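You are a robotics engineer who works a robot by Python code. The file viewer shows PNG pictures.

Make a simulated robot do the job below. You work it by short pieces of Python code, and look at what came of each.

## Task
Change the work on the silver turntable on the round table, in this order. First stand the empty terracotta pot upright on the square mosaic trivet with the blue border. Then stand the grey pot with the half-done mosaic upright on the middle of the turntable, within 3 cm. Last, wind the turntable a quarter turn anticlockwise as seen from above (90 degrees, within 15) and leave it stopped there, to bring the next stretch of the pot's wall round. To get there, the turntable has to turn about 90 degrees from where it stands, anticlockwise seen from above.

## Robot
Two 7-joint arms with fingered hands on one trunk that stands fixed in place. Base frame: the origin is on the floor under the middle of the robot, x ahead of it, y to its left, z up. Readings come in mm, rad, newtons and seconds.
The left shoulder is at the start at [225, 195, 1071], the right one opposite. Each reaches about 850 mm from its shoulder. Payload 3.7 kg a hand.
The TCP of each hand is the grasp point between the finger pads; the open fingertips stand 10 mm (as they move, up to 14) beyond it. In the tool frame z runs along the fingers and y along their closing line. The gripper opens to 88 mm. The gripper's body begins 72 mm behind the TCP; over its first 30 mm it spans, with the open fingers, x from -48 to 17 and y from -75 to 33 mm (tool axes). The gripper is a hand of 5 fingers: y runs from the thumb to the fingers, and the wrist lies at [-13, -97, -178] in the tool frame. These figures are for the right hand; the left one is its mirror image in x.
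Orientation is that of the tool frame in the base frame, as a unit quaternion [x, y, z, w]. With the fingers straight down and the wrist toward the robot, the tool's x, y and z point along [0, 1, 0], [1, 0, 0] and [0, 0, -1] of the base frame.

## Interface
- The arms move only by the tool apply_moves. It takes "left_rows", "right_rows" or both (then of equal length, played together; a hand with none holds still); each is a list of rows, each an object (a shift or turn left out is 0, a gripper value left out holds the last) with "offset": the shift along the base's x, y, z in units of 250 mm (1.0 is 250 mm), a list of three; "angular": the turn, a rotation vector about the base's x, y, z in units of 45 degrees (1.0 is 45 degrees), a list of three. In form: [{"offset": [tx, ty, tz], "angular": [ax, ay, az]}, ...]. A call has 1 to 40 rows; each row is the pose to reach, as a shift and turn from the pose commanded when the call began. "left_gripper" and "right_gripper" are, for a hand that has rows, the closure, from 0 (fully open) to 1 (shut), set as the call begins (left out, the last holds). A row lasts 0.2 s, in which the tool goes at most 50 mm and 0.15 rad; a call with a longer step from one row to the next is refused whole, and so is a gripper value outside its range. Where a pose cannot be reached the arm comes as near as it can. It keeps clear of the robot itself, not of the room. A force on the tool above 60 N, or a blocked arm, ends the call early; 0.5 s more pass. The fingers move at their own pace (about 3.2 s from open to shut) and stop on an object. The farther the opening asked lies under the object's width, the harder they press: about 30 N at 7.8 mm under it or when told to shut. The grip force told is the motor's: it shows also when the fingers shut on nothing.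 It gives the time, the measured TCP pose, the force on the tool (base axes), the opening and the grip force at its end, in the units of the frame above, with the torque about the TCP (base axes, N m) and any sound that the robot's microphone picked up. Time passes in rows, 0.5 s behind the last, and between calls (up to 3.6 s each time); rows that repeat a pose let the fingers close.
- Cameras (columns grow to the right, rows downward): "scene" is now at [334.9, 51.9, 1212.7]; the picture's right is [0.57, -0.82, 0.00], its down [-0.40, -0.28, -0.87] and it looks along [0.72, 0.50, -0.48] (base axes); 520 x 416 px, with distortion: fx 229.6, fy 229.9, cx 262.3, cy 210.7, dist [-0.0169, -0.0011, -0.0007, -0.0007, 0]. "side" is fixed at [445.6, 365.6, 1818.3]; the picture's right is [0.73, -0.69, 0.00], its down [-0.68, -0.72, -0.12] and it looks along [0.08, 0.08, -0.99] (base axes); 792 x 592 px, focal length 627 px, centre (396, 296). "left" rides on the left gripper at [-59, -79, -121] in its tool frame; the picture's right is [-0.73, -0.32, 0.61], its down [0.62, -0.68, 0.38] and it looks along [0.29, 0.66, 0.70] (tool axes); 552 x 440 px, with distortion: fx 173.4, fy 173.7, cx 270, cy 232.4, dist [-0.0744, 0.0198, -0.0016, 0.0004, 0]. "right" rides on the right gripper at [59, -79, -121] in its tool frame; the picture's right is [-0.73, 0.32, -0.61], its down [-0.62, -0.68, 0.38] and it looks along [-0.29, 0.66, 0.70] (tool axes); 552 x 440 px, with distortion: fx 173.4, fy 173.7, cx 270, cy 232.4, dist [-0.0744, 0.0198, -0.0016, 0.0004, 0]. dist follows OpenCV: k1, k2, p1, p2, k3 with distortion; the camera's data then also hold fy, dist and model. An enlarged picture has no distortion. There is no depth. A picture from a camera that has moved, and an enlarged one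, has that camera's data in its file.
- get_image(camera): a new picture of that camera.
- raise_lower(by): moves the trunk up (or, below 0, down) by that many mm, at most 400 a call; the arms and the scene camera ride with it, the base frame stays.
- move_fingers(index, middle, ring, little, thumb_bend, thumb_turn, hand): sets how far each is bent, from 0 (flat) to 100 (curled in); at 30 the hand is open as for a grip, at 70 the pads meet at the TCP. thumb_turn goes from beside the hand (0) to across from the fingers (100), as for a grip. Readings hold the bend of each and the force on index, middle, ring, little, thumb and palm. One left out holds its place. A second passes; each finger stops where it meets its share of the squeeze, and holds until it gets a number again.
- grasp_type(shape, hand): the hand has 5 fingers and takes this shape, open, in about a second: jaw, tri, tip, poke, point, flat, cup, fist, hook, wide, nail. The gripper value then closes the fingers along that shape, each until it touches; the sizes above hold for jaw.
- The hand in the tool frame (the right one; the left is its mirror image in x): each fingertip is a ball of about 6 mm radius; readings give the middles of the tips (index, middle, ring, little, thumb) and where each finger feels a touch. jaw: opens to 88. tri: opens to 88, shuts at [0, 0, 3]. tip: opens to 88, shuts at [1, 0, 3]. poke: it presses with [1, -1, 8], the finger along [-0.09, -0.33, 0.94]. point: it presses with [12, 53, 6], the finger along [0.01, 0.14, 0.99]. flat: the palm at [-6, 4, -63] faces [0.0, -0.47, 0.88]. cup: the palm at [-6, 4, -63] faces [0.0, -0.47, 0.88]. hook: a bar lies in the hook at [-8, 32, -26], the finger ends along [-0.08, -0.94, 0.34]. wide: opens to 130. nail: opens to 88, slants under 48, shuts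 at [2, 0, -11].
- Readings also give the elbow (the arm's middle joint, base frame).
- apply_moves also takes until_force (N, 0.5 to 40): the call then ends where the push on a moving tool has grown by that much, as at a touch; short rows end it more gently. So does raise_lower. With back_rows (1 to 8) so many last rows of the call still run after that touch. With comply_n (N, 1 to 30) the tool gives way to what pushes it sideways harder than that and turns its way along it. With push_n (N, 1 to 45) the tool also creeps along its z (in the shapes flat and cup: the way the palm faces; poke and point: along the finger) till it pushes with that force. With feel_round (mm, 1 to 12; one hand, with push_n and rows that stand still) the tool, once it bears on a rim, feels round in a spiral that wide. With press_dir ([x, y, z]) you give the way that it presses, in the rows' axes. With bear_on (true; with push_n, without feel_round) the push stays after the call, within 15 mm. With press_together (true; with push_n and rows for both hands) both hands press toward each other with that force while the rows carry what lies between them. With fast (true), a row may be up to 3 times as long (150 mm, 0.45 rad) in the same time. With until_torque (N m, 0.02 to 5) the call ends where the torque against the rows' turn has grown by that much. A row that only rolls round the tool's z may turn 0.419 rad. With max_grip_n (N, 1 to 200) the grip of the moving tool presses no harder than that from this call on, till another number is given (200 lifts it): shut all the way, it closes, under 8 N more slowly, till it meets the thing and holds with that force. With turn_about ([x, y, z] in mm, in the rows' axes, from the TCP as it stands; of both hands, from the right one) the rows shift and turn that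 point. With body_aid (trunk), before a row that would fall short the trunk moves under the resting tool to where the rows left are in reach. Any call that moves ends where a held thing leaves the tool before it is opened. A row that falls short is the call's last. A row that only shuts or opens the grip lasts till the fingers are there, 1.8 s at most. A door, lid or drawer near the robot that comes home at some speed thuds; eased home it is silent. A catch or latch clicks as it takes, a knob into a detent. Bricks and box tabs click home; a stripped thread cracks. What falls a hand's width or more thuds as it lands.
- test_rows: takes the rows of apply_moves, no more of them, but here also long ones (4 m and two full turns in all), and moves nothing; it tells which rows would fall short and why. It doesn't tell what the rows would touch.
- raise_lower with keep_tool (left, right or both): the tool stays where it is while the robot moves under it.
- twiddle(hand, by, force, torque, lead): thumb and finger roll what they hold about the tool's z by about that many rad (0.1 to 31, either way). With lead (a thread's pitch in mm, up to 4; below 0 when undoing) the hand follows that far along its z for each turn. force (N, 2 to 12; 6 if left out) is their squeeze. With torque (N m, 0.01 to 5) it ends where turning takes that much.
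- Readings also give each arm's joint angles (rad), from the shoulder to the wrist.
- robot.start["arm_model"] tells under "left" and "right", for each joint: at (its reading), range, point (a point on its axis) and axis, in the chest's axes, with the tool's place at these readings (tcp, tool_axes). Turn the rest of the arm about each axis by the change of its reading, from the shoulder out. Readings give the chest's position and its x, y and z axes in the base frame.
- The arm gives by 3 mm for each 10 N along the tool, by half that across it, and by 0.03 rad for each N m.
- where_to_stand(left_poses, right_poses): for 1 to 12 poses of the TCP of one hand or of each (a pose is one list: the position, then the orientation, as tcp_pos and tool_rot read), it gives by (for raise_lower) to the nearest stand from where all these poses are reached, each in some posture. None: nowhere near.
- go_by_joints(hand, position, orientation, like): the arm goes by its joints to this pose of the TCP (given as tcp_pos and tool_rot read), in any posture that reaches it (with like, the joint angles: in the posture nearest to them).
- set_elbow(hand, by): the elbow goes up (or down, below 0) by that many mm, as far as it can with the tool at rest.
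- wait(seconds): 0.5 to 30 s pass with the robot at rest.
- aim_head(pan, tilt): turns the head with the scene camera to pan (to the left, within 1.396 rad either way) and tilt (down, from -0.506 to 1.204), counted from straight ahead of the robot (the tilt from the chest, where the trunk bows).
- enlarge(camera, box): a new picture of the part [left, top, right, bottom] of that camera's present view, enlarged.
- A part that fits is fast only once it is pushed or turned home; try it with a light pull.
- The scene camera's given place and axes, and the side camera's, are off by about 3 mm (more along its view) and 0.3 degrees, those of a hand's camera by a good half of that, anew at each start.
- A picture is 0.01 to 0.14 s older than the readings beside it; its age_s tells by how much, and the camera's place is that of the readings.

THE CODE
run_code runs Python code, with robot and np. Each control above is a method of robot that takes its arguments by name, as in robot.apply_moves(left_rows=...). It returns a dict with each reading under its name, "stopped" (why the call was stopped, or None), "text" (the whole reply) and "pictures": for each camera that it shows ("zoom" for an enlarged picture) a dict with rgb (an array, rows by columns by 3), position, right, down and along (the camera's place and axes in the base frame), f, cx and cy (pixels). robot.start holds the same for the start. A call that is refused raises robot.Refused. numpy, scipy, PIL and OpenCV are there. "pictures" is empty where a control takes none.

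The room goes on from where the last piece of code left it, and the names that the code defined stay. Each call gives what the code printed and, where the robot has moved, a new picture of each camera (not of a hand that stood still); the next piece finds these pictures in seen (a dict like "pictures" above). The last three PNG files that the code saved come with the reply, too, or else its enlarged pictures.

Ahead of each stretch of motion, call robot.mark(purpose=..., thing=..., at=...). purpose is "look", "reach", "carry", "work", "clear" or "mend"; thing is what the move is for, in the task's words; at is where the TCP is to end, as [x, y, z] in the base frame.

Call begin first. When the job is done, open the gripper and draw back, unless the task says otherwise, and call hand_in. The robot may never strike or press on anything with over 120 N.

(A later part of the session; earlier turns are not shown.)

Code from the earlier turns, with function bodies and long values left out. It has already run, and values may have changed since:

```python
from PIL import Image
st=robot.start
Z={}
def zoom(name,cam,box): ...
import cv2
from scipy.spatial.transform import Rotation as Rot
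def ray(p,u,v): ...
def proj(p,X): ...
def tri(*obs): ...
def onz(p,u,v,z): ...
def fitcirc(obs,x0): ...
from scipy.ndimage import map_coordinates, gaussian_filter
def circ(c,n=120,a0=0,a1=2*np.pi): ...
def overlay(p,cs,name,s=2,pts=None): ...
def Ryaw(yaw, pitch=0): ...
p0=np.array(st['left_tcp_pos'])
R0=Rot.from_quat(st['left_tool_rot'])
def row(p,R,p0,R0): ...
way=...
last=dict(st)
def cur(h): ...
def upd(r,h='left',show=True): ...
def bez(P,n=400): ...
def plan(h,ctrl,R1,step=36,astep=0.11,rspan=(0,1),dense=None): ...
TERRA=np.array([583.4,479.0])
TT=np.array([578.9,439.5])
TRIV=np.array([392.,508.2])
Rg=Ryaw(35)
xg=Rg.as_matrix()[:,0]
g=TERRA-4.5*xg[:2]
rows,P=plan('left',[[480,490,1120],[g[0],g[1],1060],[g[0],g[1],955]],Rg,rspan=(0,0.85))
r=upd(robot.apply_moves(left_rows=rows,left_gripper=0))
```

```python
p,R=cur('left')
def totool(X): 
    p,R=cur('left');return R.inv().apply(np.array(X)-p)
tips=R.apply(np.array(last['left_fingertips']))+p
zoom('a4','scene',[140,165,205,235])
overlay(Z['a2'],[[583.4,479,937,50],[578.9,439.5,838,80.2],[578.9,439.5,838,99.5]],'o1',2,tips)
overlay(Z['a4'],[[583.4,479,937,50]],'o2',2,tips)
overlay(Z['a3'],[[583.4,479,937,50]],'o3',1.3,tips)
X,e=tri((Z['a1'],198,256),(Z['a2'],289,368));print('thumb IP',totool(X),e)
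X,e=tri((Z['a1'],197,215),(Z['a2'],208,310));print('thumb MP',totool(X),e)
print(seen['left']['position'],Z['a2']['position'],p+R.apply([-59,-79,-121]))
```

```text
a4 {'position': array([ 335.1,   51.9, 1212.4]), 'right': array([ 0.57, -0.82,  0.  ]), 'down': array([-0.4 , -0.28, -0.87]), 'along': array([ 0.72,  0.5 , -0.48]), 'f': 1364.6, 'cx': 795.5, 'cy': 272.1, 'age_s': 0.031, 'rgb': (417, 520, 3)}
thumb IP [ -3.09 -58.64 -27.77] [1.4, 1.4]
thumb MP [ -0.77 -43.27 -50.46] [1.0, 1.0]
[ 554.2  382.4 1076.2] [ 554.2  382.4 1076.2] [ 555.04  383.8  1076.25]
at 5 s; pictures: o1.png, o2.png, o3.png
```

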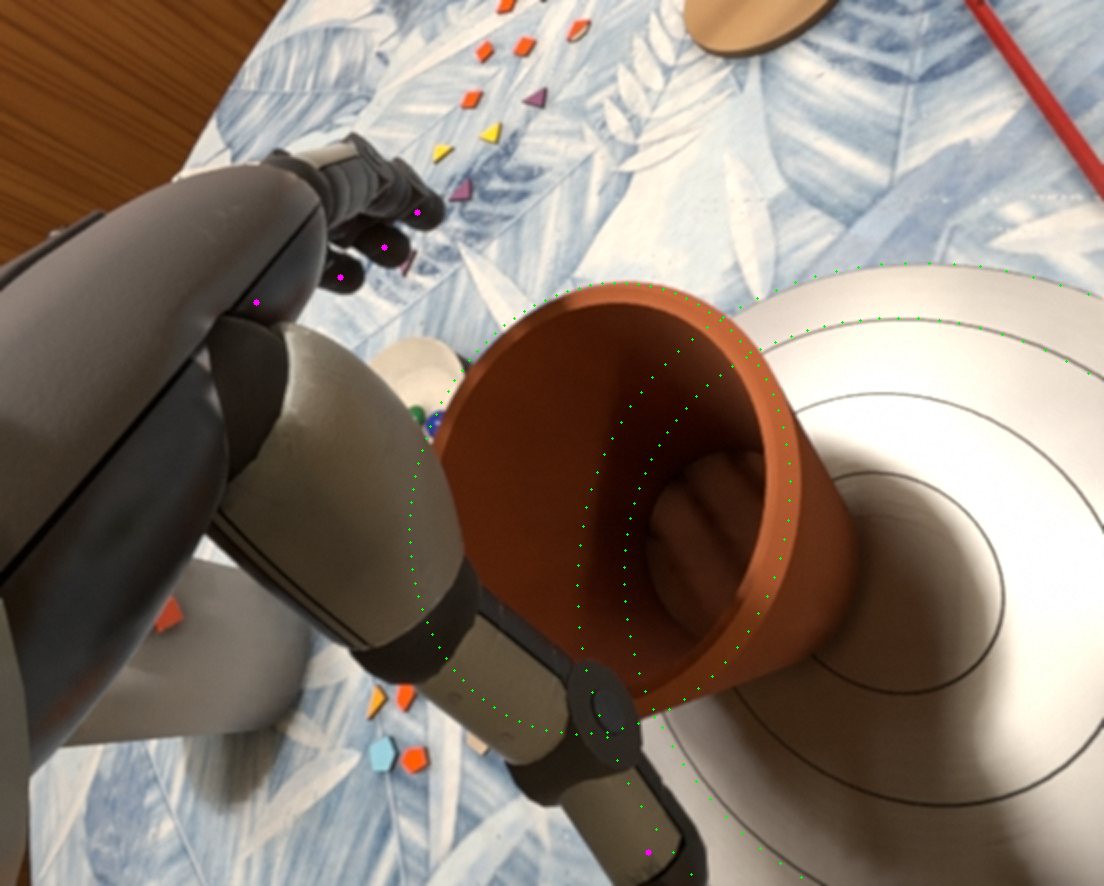

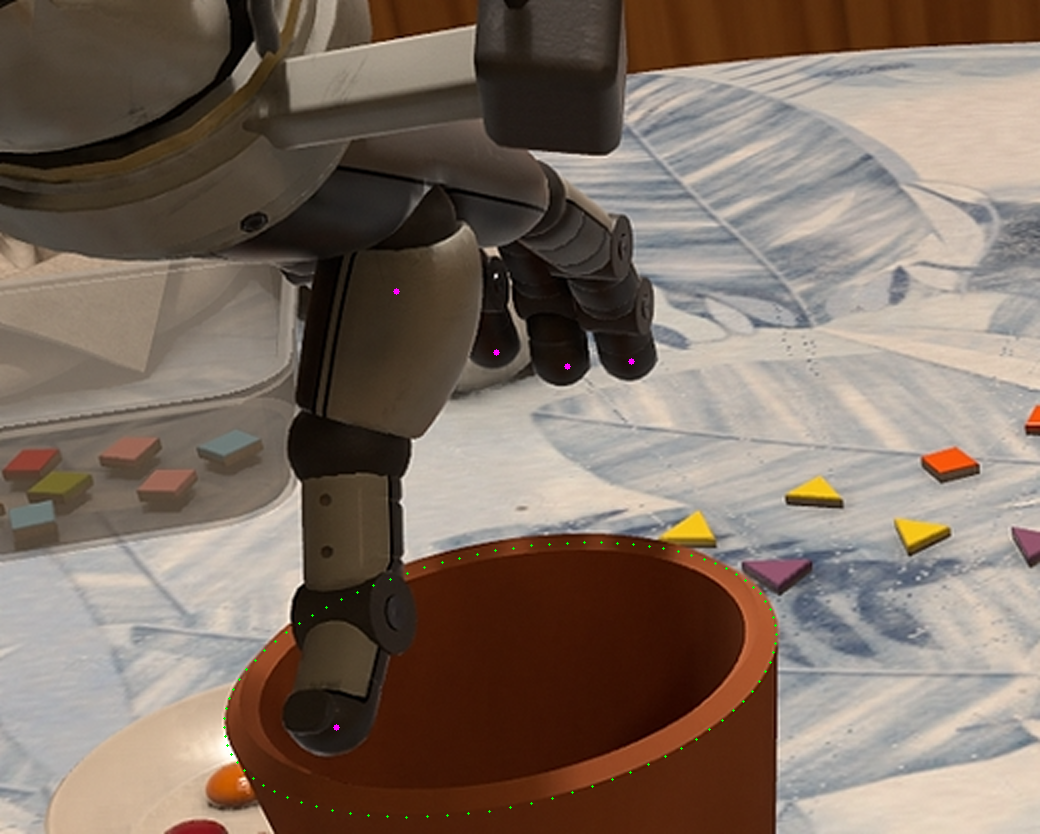

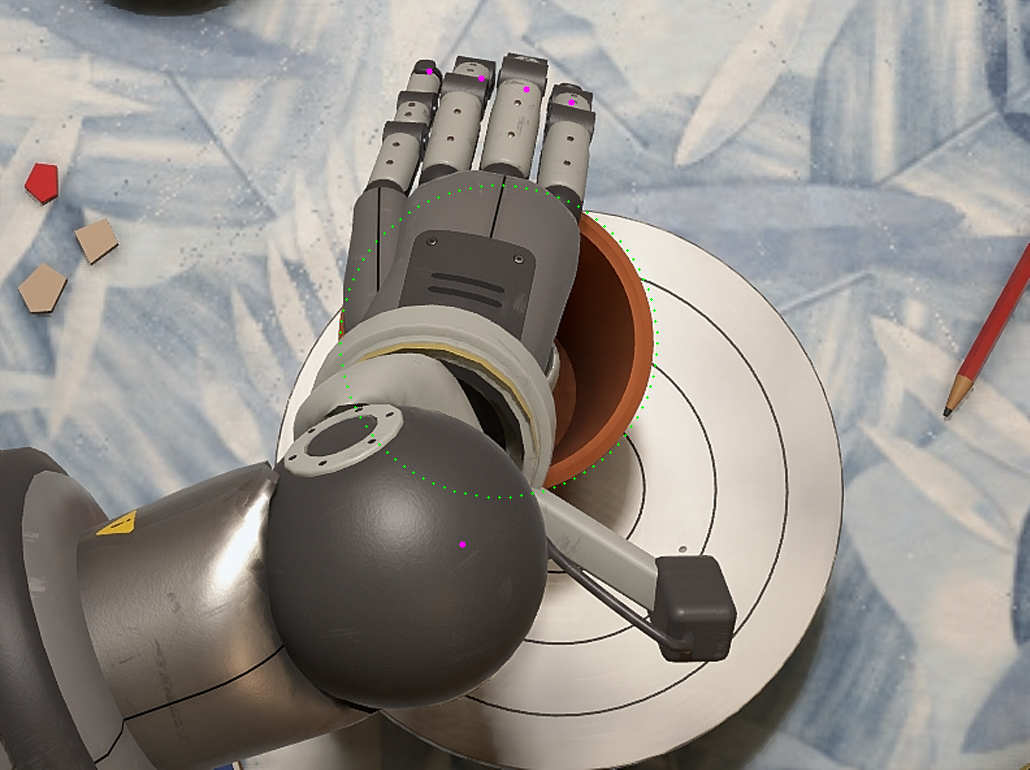

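```python
def topview(p,c=TT,z=838,half=110,res=0.25):
    n=int(2*half/res);a=(np.arange(n)-n/2)*res
    # picture: up = +x, left = +y
    X=c[0]-a[:,None]+0*a[None,:];Y=c[1]-a[None,:]+0*a[:,None]
    uv=proj(p,np.stack([X.ravel(),Y.ravel(),np.full(n*n,z)],1)).reshape(n,n,2).astype(np.float32)
    return cv2.remap(np.ascontiguousarray(p['rgb']),uv[...,0],uv[...,1],cv2.INTER_CUBIC)
def enh(im,s=10,k=1800):
    g=np.log(im.astype(float).mean(2)+8);d=gaussian_filter(g,1.2)-gaussian_filter(g,s)
    return np.clip(128+k*d,0,255).astype(np.uint8)
zoom('ref_h','scene',[140,230,235,305])
zoom('ref_l','left',[290,210,490,400])
Image.fromarray(enh(topview(Z['s_tt']))).save('e1.png')
Image.fromarray(enh(topview(Z['ref_h']))).save('e2.png')
Image.fromarray(enh(topview(Z['ref_l']))).save('e3.png')
```

```text
ref_h {'position': array([ 335.1,   51.9, 1212.4]), 'right': array([ 0.57, -0.82,  0.  ]), 'down': array([-0.4 , -0.28, -0.87]), 'along': array([ 0.72,  0.5 , -0.48]), 'f': 1245.0, 'cx': 667.9, 'cy': -101.4, 'age_s': 0.031, 'rgb': (417, 520, 3)}
ref_l {'position': array([ 554.2,  382.4, 1076.2]), 'right': array([ 0.15, -0.78, -0.61]), 'down': array([-0.92,  0.13, -0.38]), 'along': array([ 0.37,  0.61, -0.7 ]), 'f': 376.4, 'cx': -2.3, 'cy': 50.8, 'age_s': 0.049, 'rgb': (443, 552, 3)}
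at 5 s; pictures: e1.png, e2.png, e3.png
```

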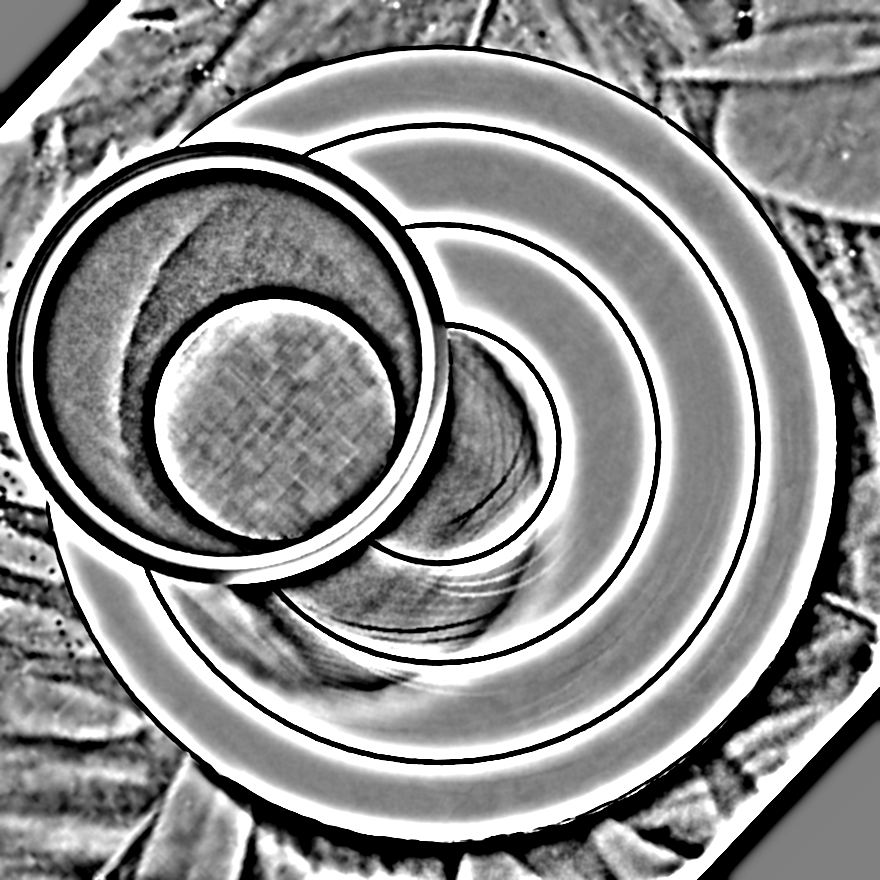

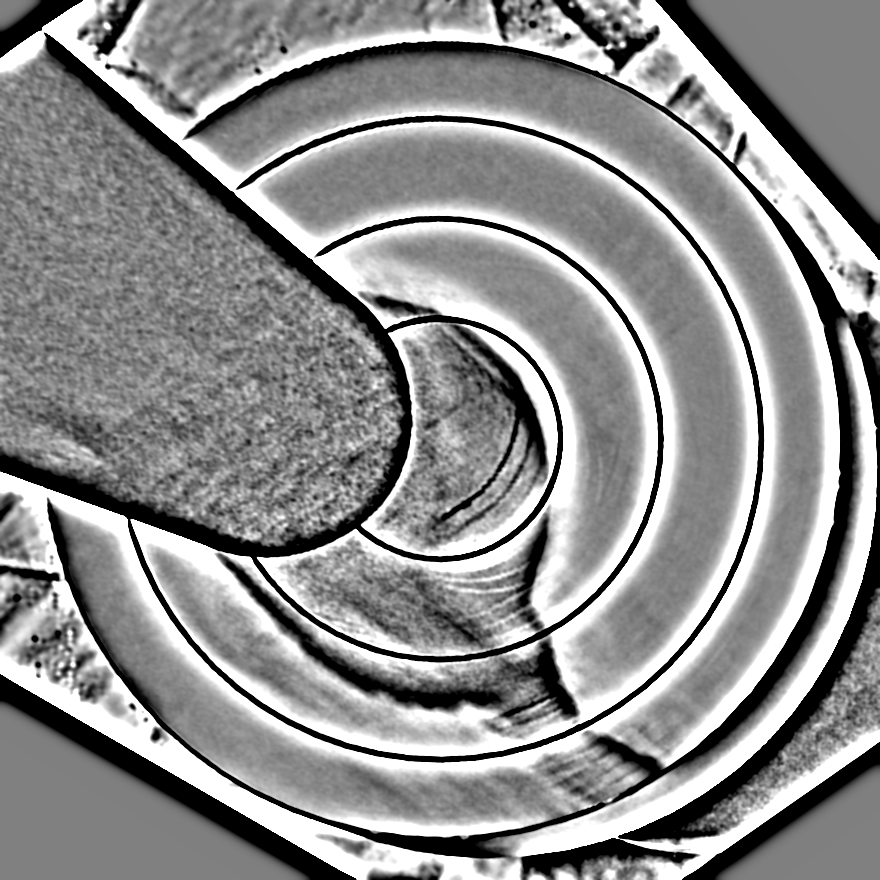

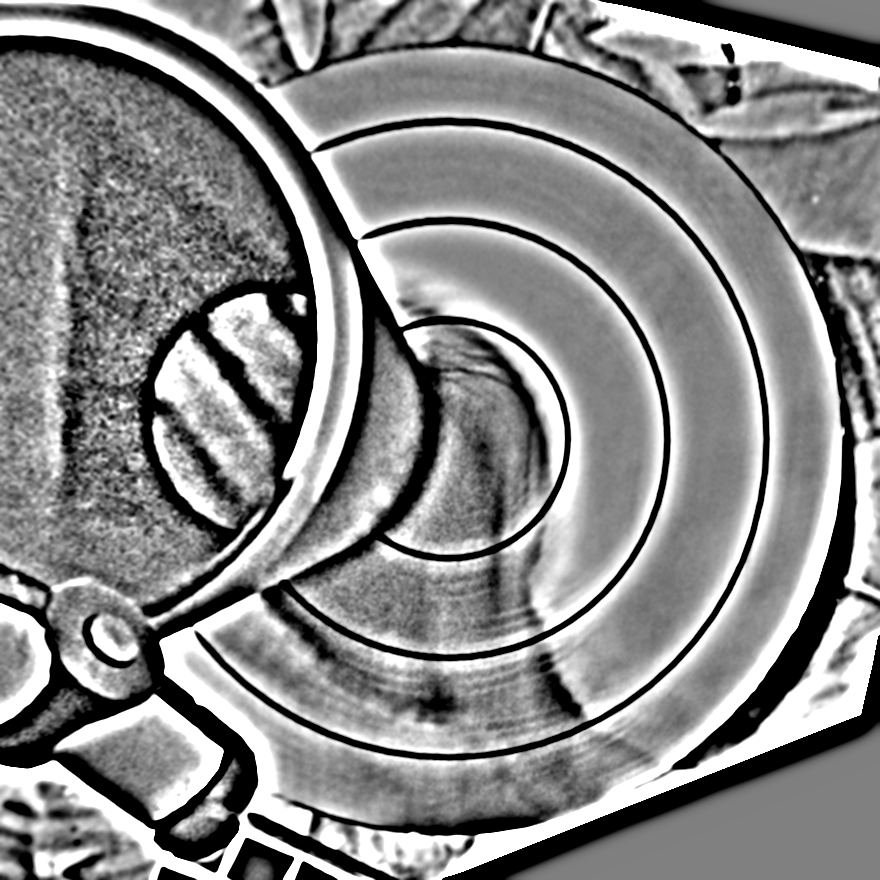

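```python
CMD={'left':(np.array([g[0],g[1],955.]),Rg),'right':cur('right')}
def meas(h): return np.array(last[h+'_tcp_pos'],float),Rot.from_quat(last[h+'_tool_rot'])
def cur(h): return CMD[h]
def brief(r,h):
    last.update({k:v for k,v in r.items() if k!='pictures'})
    o='right' if h=='left' else 'left'
    print('\n'.join(l for l in r['text'].split('\n') if not l.startswith((o,'chest axes','head pan'))));print('stopped',r['stopped']);print()
    return r
def go(h,ctrl,R1=None,step=36,astep=0.11,rspan=(0,1),dense=None,hold=0,**kw):
    R1=cur(h)[1] if R1 is None else R1
    rows,P=plan(h,ctrl,R1,step,astep,rspan,dense);rows=rows+[rows[-1]]*hold
    r=brief(robot.apply_moves(**{h+'_rows':rows},**kw),h)
    CMD[h]=(P[-1],R1) if not r['stopped'] else meas(h)
    return r
g=np.array([583,478.5])-6*xg[:2]
robot.mark(purpose='reach',thing='empty terracotta pot',at=[float(g[0]),float(g[1]),923.])
go('left',[[g[0],g[1],923]],step=14)
r=brief(robot.apply_moves(left_rows=[{}],left_gripper=1,max_grip_n=14),'left')
zoom('a4','scene',[135,175,215,270]);zoom('a2','left',[180,160,380,360])
```

```text
t: 5.8
left_tcp_pos: [585.0, 473.7, 922.7]
left_tool_rot: [0.463, 0.886, 0.001, -0.002]
left_contact_force: [0.0, -0.7, 0.1]
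left_wrist_torque: [-0.01, 0.01, -0.01]
left_grip_width: 129.7
left_finger_force: 0.0
left_shape: wide
left_bend: [13.0, 15.0, 12.0, 0.0, 0.0, 100.0]
left_finger forces: [0.0, 0.0, 0.0, 0.0, 0.0, 0.1]
left_fingertips: [[-5.0, 69.4, -13.1], [9.4, 71.2, -11.0], [23.5, 70.6, -14.4], [38.7, 64.9, -30.7], [0.1, -71.5, -13.0]]
left_joint angles: [-0.841, 1.431, 1.592, 2.138, 1.058, -1.346, 1.073]
left_elbow: [208.7, 531.1, 1069.7]
left joints allow a turn about the tool's z of: [3.665, -1.047]
trunk travel left (down, up): [-99.0, 317.0]
chest position: [210.2, 0.4, 1081.9]
stopped None

t: 8.1
left_tcp_pos: [586.1, 473.9, 925.5]
left_tool_rot: [0.463, 0.886, 0.002, -0.002]
left_contact_force: [-0.4, 1.0, 5.4]
left_mean force: [0.25, 0.49, 1.5]
left_wrist_torque: [-0.08, 0.0, -0.05]
left_grip_width: 91.0
left_finger_force: 14.1
left_shape: wide
left_bend: [25.0, 31.0, 34.0, 35.0, 38.0, 97.0]
left_finger forces: [12.9, 2.9, 2.9, 0.0, 20.5, 0.1]
left_fingertips: [[-5.6, 54.8, -0.2], [9.2, 49.5, 2.6], [22.1, 45.7, 0.3], [35.1, 45.0, -13.6], [0.2, -55.1, -0.5]]
left_touch: [[-4.6, 46.2, -9.1], [9.5, 45.2, 3.1], [21.2, 43.4, -2.8], -, [0.4, -49.2, -10.0]]
left_joint angles: [-0.84, 1.431, 1.595, 2.136, 1.061, -1.347, 1.068]
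left_elbow: [208.7, 531.1, 1069.7]
left joints allow a turn about the tool's z of: [3.665, -1.047]
trunk travel left (down, up): [-99.0, 317.0]
chest position: [209.7, 0.1, 1082.1]
stopped None

a4 {'position': array([ 334.5,   51.6, 1212.7]), 'right': array([ 0.57, -0.82,  0.  ]), 'down': array([-0.4 , -0.28, -0.87]), 'along': array([ 0.72,  0.5 , -0.48]), 'f': 1004.5, 'cx': 643.6, 'cy': 156.2, 'age_s': 0.039, 'rgb': (417, 520, 3)}
a2 {'position': array([ 553.8,  380.9, 1044.8]), 'right': array([ 0.15, -0.78, -0.61]), 'down': array([-0.92,  0.13, -0.38]), 'along': array([ 0.37,  0.61, -0.7 ]), 'f': 364.8, 'cx': 253.2, 'cy': 157.4, 'age_s': 0.023, 'rgb': (443, 552, 3)}
at 8 s; pictures: scene, left, side, a4.png, a2.png
```

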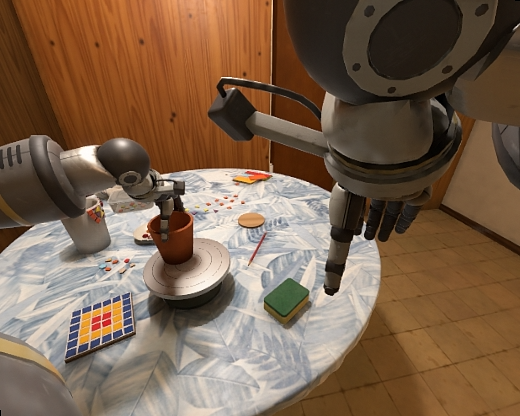

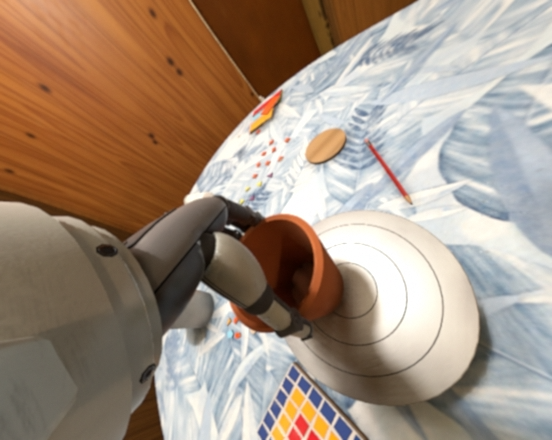

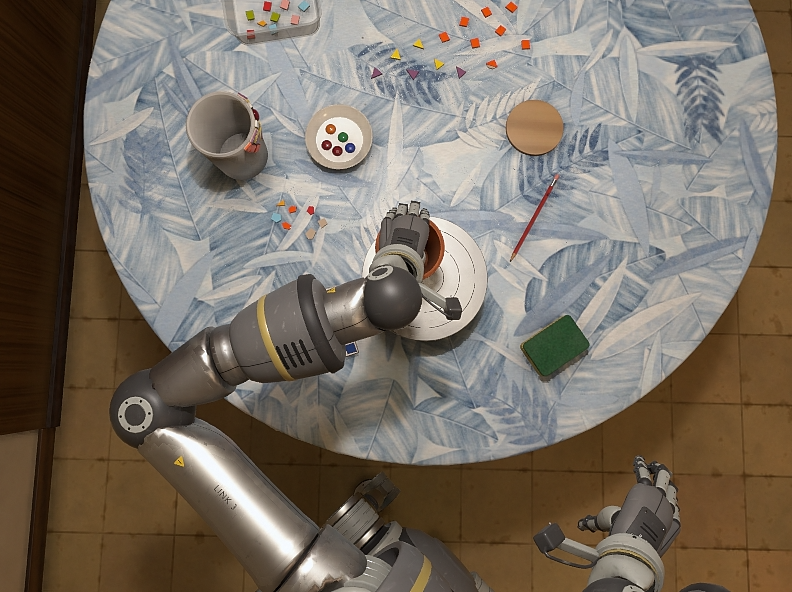

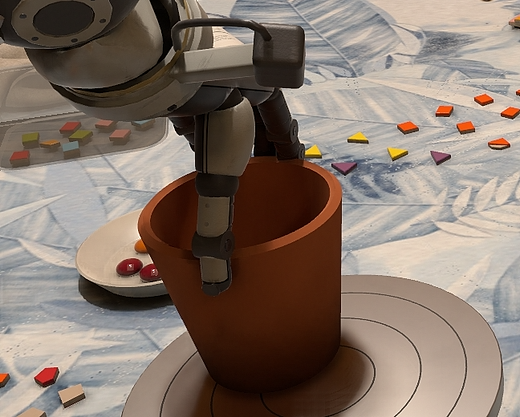

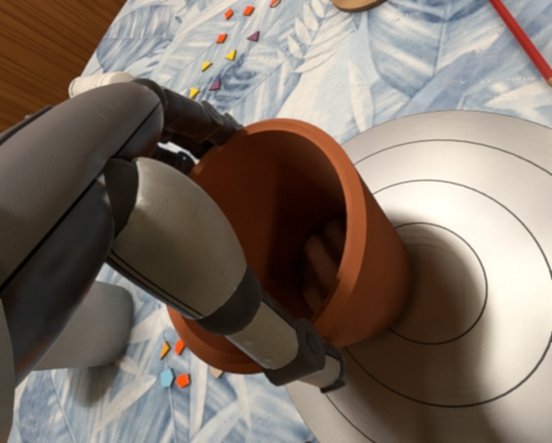

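```python
gp=TRIV-6*xg[:2]
robot.mark(purpose='carry',thing='empty terracotta pot',at=[float(gp[0]),float(gp[1]),859.])
r=go('left',[[g[0],g[1],950]],step=9)
zoom('a4','scene',[135,170,215,275]);zoom('a2','left',[180,160,380,360]);zoom('a3','side',[345,195,505,355])
```

```text
t: 9.6
left_tcp_pos: [586.9, 474.7, 949.7]
left_tool_rot: [0.463, 0.886, 0.002, -0.002]
left_contact_force: [0.2, 0.5, -3.5]
left_wrist_torque: [0.0, 0.0, -0.01]
left_grip_width: 82.7
left_finger_force: 14.2
left_shape: wide
left_bend: [24.0, 29.0, 33.0, 35.0, 34.0, 97.0]
left_finger forces: [13.8, 5.3, 5.0, 0.0, 22.8, 0.0]
left_fingertips: [[-5.6, 54.8, -0.2], [10.4, 51.3, 2.1], [23.6, 48.0, -0.1], [35.1, 45.0, -13.6], [0.1, -53.1, -0.3]]
left_touch: [[-4.3, 47.9, -8.0], [8.7, 46.9, 2.7], [21.7, 45.1, -0.7], -, [-0.2, -48.7, -8.1]]
left_joint angles: [-0.791, 1.445, 1.634, 2.122, 1.108, -1.417, 1.031]
left_elbow: [210.3, 530.7, 1068.9]
left joints allow a turn about the tool's z of: [3.665, -0.873]
trunk travel left (down, up): [-99.0, 317.0]
chest position: [210.4, 0.6, 1081.8]
stopped None

a4 {'position': array([ 335.4,   52.1, 1212.3]), 'right': array([ 0.57, -0.82,  0.  ]), 'down': array([-0.4 , -0.28, -0.87]), 'along': array([ 0.72,  0.5 , -0.48]), 'f': 907.9, 'cx': 606.7, 'cy': 161.3, 'age_s': 0.028, 'rgb': (417, 520, 3)}
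a2 {'position': array([ 554.6,  381.7, 1069.2]), 'right': array([ 0.15, -0.78, -0.61]), 'down': array([-0.92,  0.12, -0.38]), 'along': array([ 0.37,  0.62, -0.7 ]), 'f': 364.8, 'cx': 253.2, 'cy': 157.4, 'age_s': 0.045, 'rgb': (443, 552, 3)}
a3 {'position': array([ 445.6,  365.6, 1818.3]), 'right': array([ 0.73, -0.69,  0.  ]), 'down': array([-0.68, -0.72, -0.12]), 'along': array([ 0.08,  0.08, -0.99]), 'f': 2320.9, 'cx': 288.7, 'cy': 373.7, 'age_s': 0.077, 'rgb': (592, 792, 3)}
at 10 s; pictures: scene, left, side, a4.png, a2.png, a3.png
```

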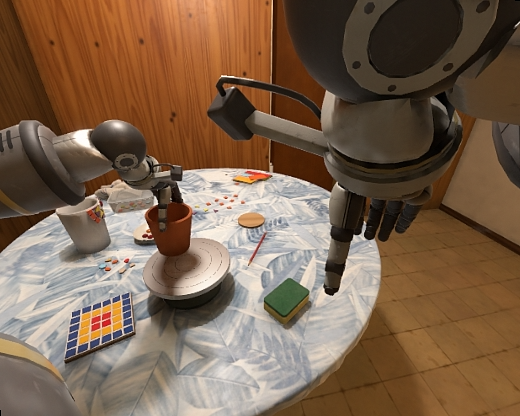

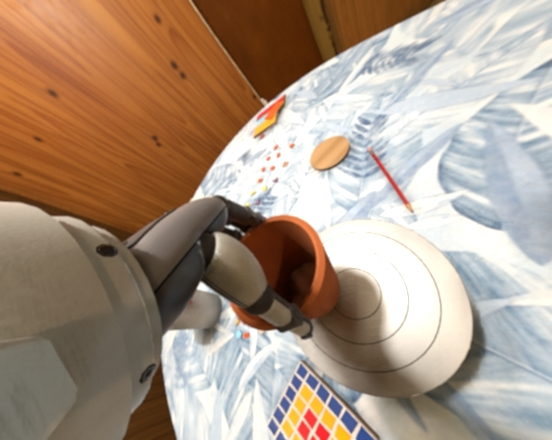

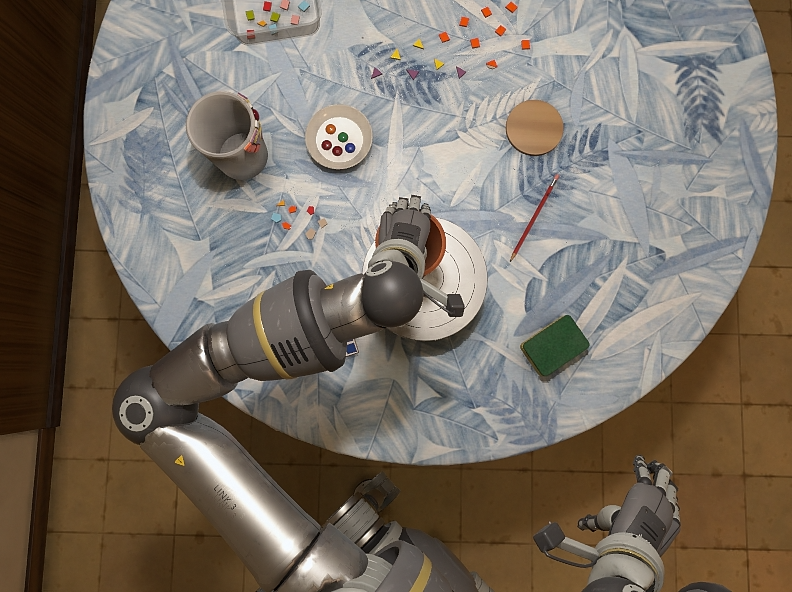

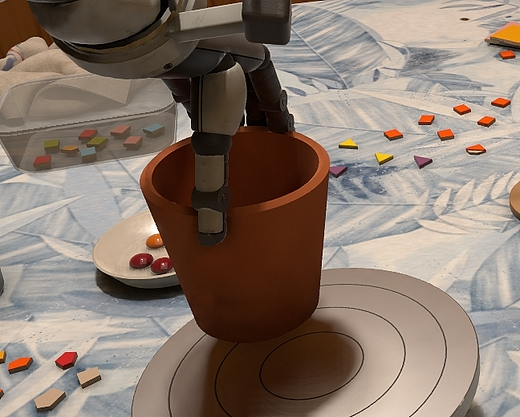

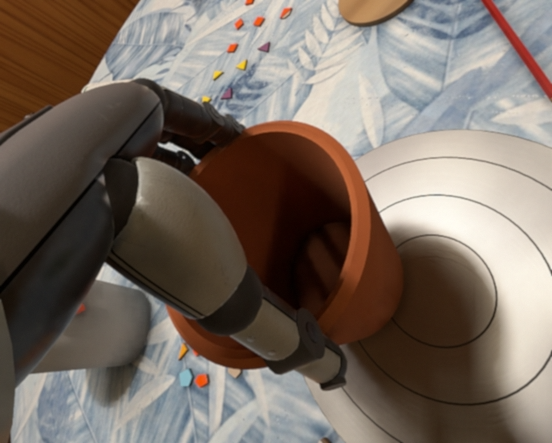

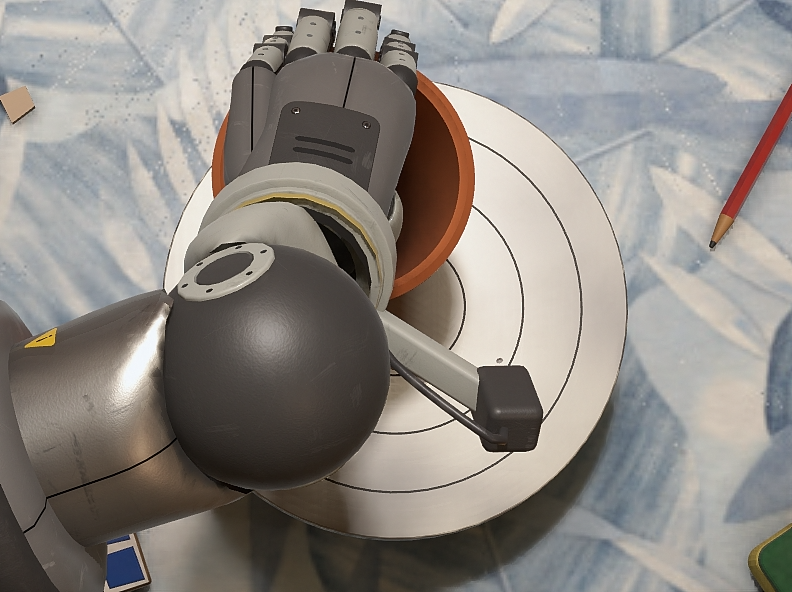

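```python
gp=TRIV-5*xg[:2]
ctrl=[[440,497,965],[gp[0],gp[1],975],[gp[0],gp[1],870]]
rows,P=plan('left',ctrl,Rg,28)
print(len(rows),[(int(np.linalg.norm(p[:2]+5*xg[:2]-TT)),int(p[2]-89)) for p in P])
t=robot.test_rows(left_rows=rows);print(t['text'])
if 'every row is in reach' in t['text']:
    r=go('left',ctrl,step=28)
    zoom('a4','scene',[30,235,160,375]);zoom('a2','left',[180,160,400,380])
```

```text
15 [(38, 861), (40, 862), (46, 863), (58, 865), (75, 867), (97, 869), (121, 870), (147, 868), (171, 860), (188, 843), (195, 823), (198, 805), (198, 792), (199, 783), (199, 781)]
every row is in reach
left fingertips at the last pose, as now bent (base frame): [[443.0, 532.0, 870.0], [431.0, 542.0, 867.0], [421.0, 551.0, 870.0], [411.0, 560.0, 884.0], [351.0, 474.0, 870.0]]
t: 13.0
left_tcp_pos: [393.1, 505.9, 868.5]
left_tool_rot: [0.463, 0.886, 0.002, -0.002]
left_contact_force: [0.4, 1.0, -3.4]
left_wrist_torque: [0.0, -0.01, -0.03]
left_grip_width: 83.2
left_finger_force: 13.7
left_shape: wide
left_bend: [24.0, 29.0, 32.0, 35.0, 34.0, 97.0]
left_finger forces: [12.0, 5.8, 5.6, 0.1, 20.8, 0.1]
left_fingertips: [[-5.6, 54.8, -0.2], [8.9, 51.1, 3.3], [23.2, 47.8, 1.2], [35.1, 45.0, -13.6], [0.1, -53.1, -0.3]]
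left_touch: [[-4.7, 48.5, -7.8], [8.5, 47.1, 1.9], [21.2, 45.2, -3.9], -, [-0.7, -48.3, -7.5]]
left_joint angles: [-0.654, 0.712, 1.389, 2.438, 1.049, -1.211, 0.663]
left_elbow: [0.7, 436.2, 1001.3]
left joints allow a turn about the tool's z of: [3.316, -1.571]
trunk travel left (down, up): [-99.0, 317.0]
chest position: [209.9, 0.5, 1082.4]
stopped None

a4 {'position': array([ 334.7,   52.1, 1212.9]), 'right': array([ 0.57, -0.82,  0.  ]), 'down': array([-0.4 , -0.28, -0.87]), 'along': array([ 0.72,  0.5 , -0.48]), 'f': 660.4, 'cx': 751.6, 'cy': -70.3, 'age_s': 0.041, 'rgb': (417, 520, 3)}
a2 {'position': array([362.4, 411.1, 989.5]), 'right': array([ 0.15, -0.78, -0.61]), 'down': array([-0.92,  0.13, -0.38]), 'along': array([ 0.37,  0.61, -0.7 ]), 'f': 328.0, 'cx': 234.7, 'cy': 142.6, 'age_s': 0.025, 'rgb': (443, 552, 3)}
at 13 s; pictures: scene, left, side, a4.png, a2.png
```

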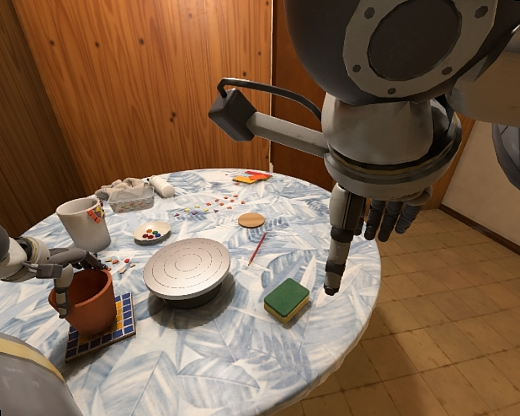

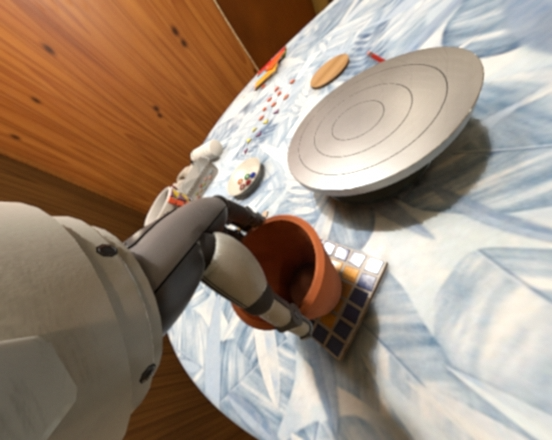

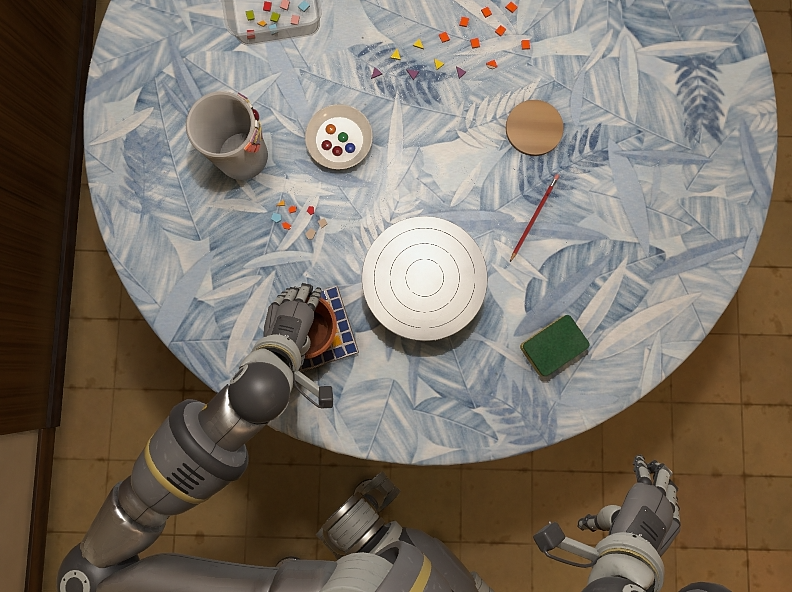

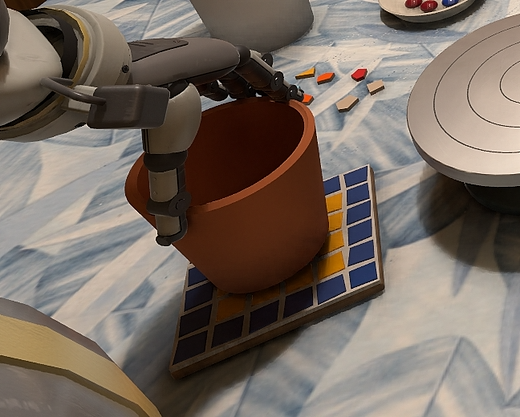

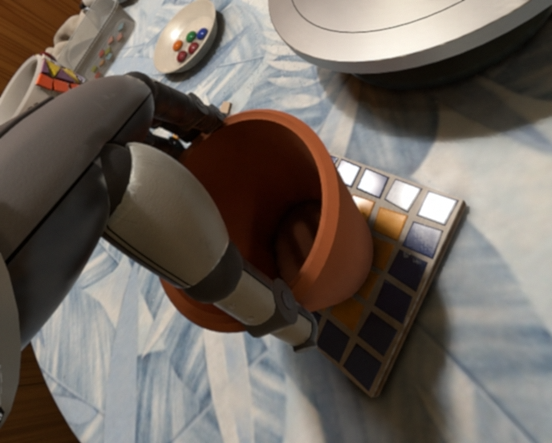

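```python
zoom('tt_empty_s','side',[355,209,495,349]);zoom('tt_empty_h','scene',[140,230,235,305])
rows=[{'offset':[0,0,-k*3/250]} for k in range(1,7)]
r=brief(robot.apply_moves(left_rows=rows,until_force=3),'left')
CMD['left']=meas('left')
zoom('a4','scene',[30,235,160,375])
Image.fromarray(enh(topview(Z['tt_empty_s']),k=4000,s=6)).save('e1.png')
Image.fromarray(enh(topview(Z['tt_empty_h']),k=4000,s=6)).save('e2.png')
```

```text
tt_empty_s {'position': array([ 445.6,  365.6, 1818.3]), 'right': array([ 0.73, -0.69,  0.  ]), 'down': array([-0.68, -0.72, -0.12]), 'along': array([ 0.08,  0.08, -0.99]), 'f': 2652.4, 'cx': 273.4, 'cy': 367.9, 'age_s': 0.09, 'rgb': (592, 792, 3)}
tt_empty_h {'position': array([ 334.7,   52.1, 1212.9]), 'right': array([ 0.57, -0.82,  0.  ]), 'down': array([-0.4 , -0.28, -0.87]), 'along': array([ 0.72,  0.5 , -0.48]), 'f': 1245.0, 'cx': 667.9, 'cy': -101.4, 'age_s': 0.041, 'rgb': (417, 520, 3)}
t: 14.1
left_tcp_pos: [393.2, 507.1, 865.5]
left_tool_rot: [0.463, 0.886, 0.001, -0.002]
left_contact_force: [-0.3, -0.2, -3.2]
left_wrist_torque: [-0.01, -0.01, 0.03]
left_grip_width: 89.0
left_finger_force: 13.8
left_shape: wide
left_bend: [25.0, 30.0, 32.0, 35.0, 34.0, 96.0]
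left_finger forces: [10.8, 5.4, 6.0, 0.1, 19.6, 0.0]
left_fingertips: [[-5.0, 54.9, -0.3], [9.1, 49.9, 3.4], [23.2, 47.8, 1.2], [35.1, 45.0, -13.6], [-0.8, -54.1, 0.2]]
left_touch: [[-3.7, 46.9, -6.8], [9.3, 46.6, 3.9], [21.6, 45.3, -3.8], -, [-0.9, -48.0, -8.3]]
left_joint angles: [-0.651, 0.712, 1.377, 2.435, 1.04, -1.204, 0.663]
left_elbow: [2.8, 433.6, 998.5]
left joints allow a turn about the tool's z of: [3.316, -1.571]
trunk travel left (down, up): [-99.0, 316.0]
chest position: [209.8, 0.6, 1082.4]
stopped in row 3 (left hand): the force on the tool changed by as much as was asked; the commanded pose now lies on the row's line, as far along as the tool got
stopped stopped in row 3 (left hand): the force on the tool changed by as much as was asked; the commanded pose now lies on the row's line, as far along as the tool got

a4 {'position': array([ 334.7,   52.1, 1212.9]), 'right': array([ 0.57, -0.82,  0.  ]), 'down': array([-0.4 , -0.28, -0.87]), 'along': array([ 0.72,  0.5 , -0.48]), 'f': 660.4, 'cx': 751.6, 'cy': -70.3, 'age_s': 0.025, 'rgb': (417, 520, 3)}
at 14 s; pictures: scene, left, side, a4.png, e1.png, e2.png
```

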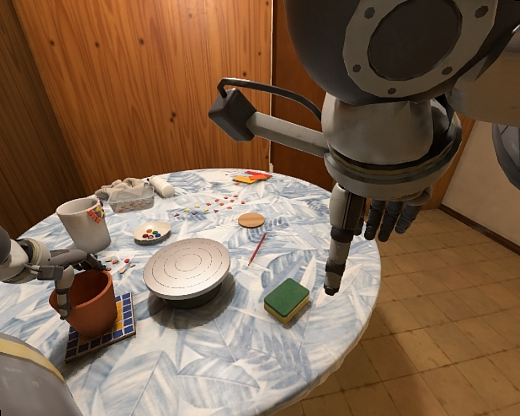

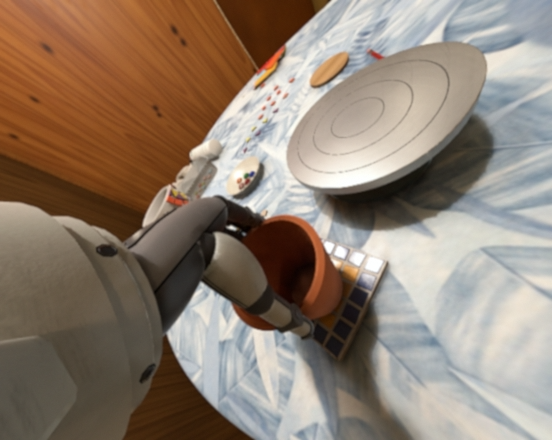

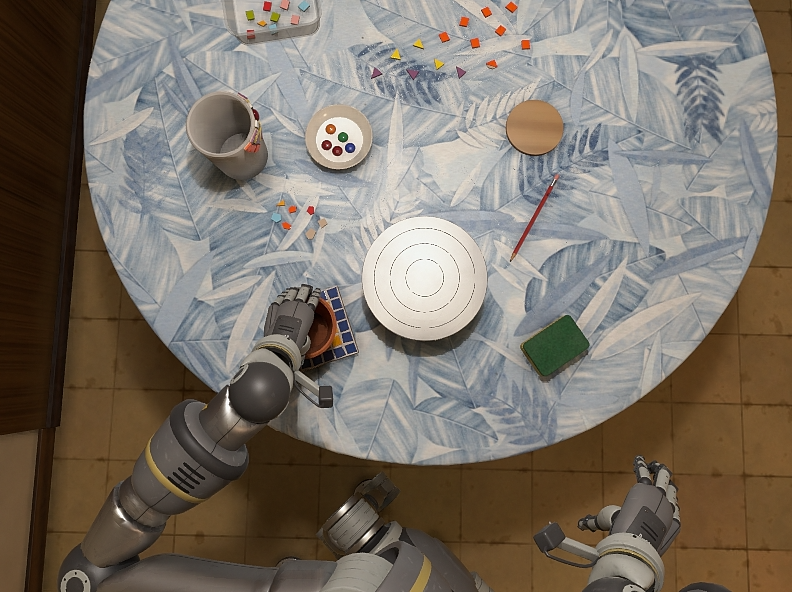

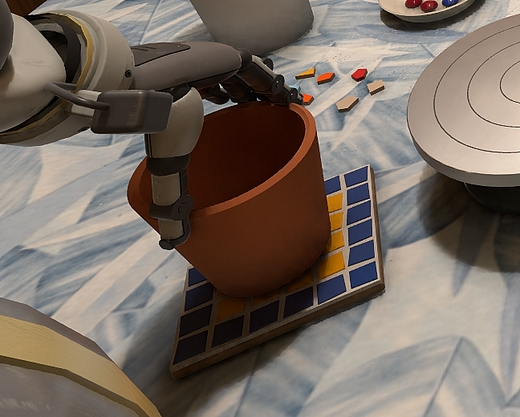

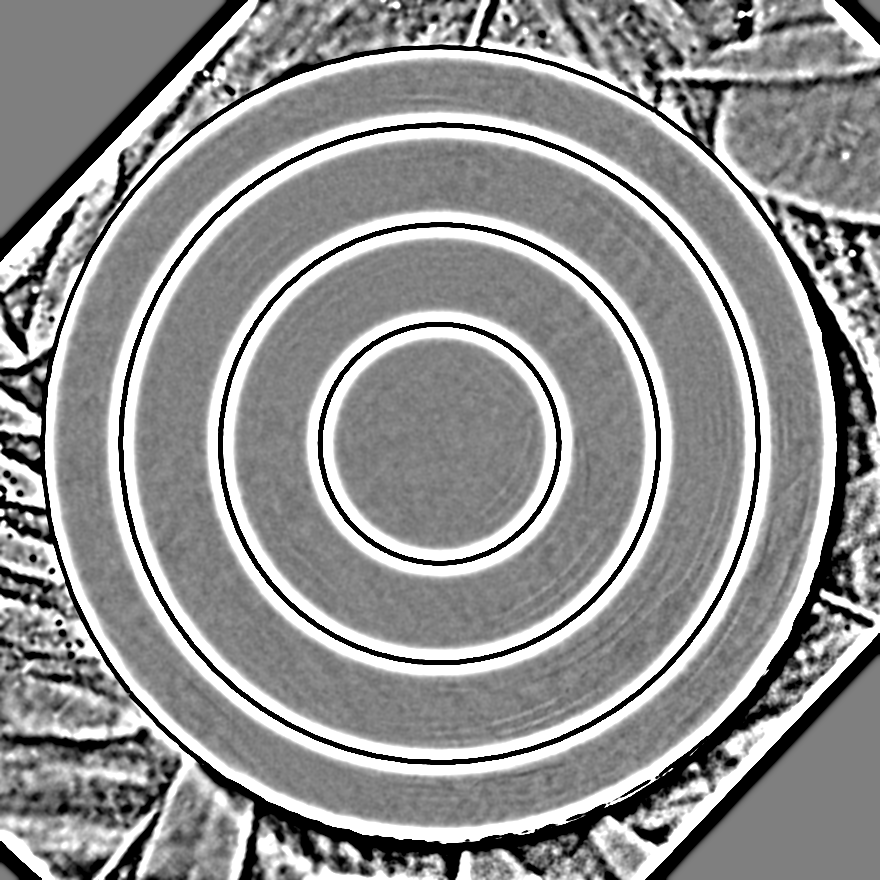

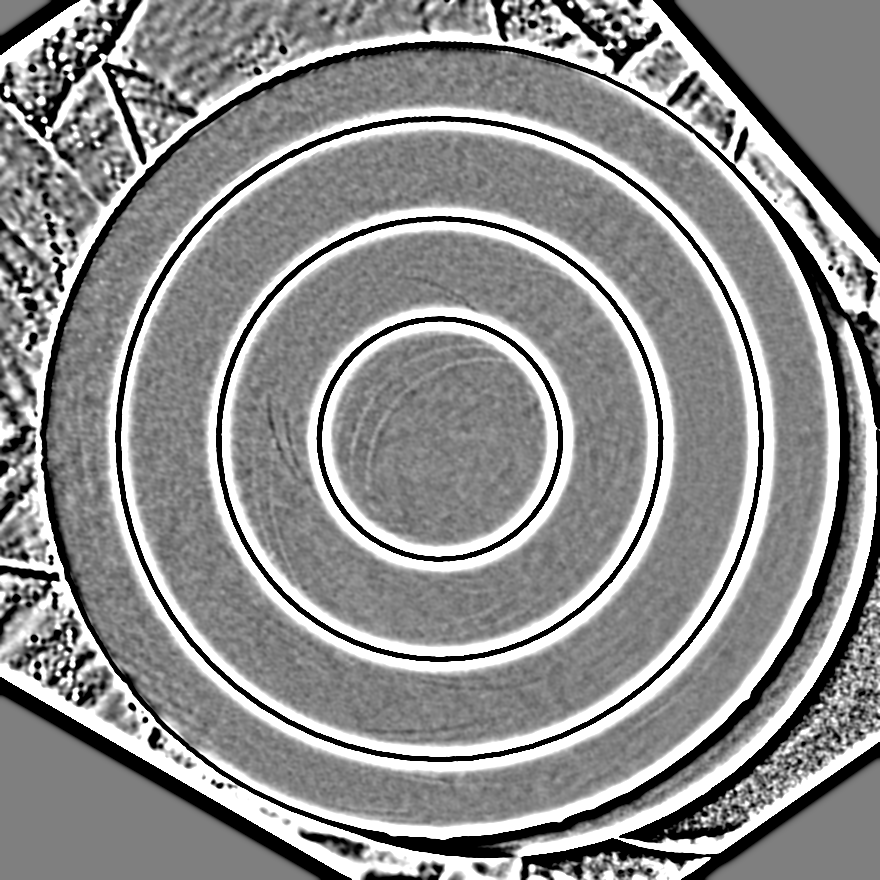

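```python
rows=[{'offset':[0,0,-1.3/250]},{'offset':[0,0,-2.5/250]}]
r=brief(robot.apply_moves(left_rows=rows),'left')
CMD['left']=meas('left')
zoom('a4','scene',[30,235,160,375])
overlay(Z['a4'],[[391,510,774,34],[391,510,871.5,50]],'o1',2)
```

```text
t: 14.8
left_tcp_pos: [394.0, 505.2, 864.6]
left_tool_rot: [0.463, 0.886, 0.002, -0.002]
left_contact_force: [-1.8, 0.1, 0.9]
left_wrist_torque: [-0.04, -0.04, -0.07]
left_grip_width: 82.8
left_finger_force: 14.0
left_shape: wide
left_bend: [25.0, 29.0, 32.0, 35.0, 34.0, 96.0]
left_finger forces: [11.0, 5.6, 6.3, 0.0, 19.8, 0.1]
left_fingertips: [[-5.0, 54.9, -0.3], [8.4, 50.6, 3.7], [23.2, 47.8, 1.2], [35.1, 45.0, -13.6], [-0.8, -54.1, 0.2]]
left_touch: [[-4.9, 48.4, -8.1], [9.3, 46.5, 2.8], [21.5, 45.3, -5.8], -, [-1.3, -48.1, -7.8]]
left_joint angles: [-0.649, 0.712, 1.37, 2.435, 1.033, -1.201, 0.667]
left_elbow: [2.8, 433.6, 998.5]
left joints allow a turn about the tool's z of: [3.316, -1.571]
trunk travel left (down, up): [-99.0, 316.0]
chest position: [209.5, 0.4, 1082.5]
stopped None

a4 {'position': array([ 334.3,   51.9, 1213.1]), 'right': array([ 0.57, -0.82,  0.  ]), 'down': array([-0.4 , -0.28, -0.87]), 'along': array([ 0.72,  0.5 , -0.48]), 'f': 660.4, 'cx': 751.6, 'cy': -70.3, 'age_s': 0.031, 'rgb': (417, 520, 3)}
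at 15 s; pictures: scene, left, side, a4.png, o1.png
```

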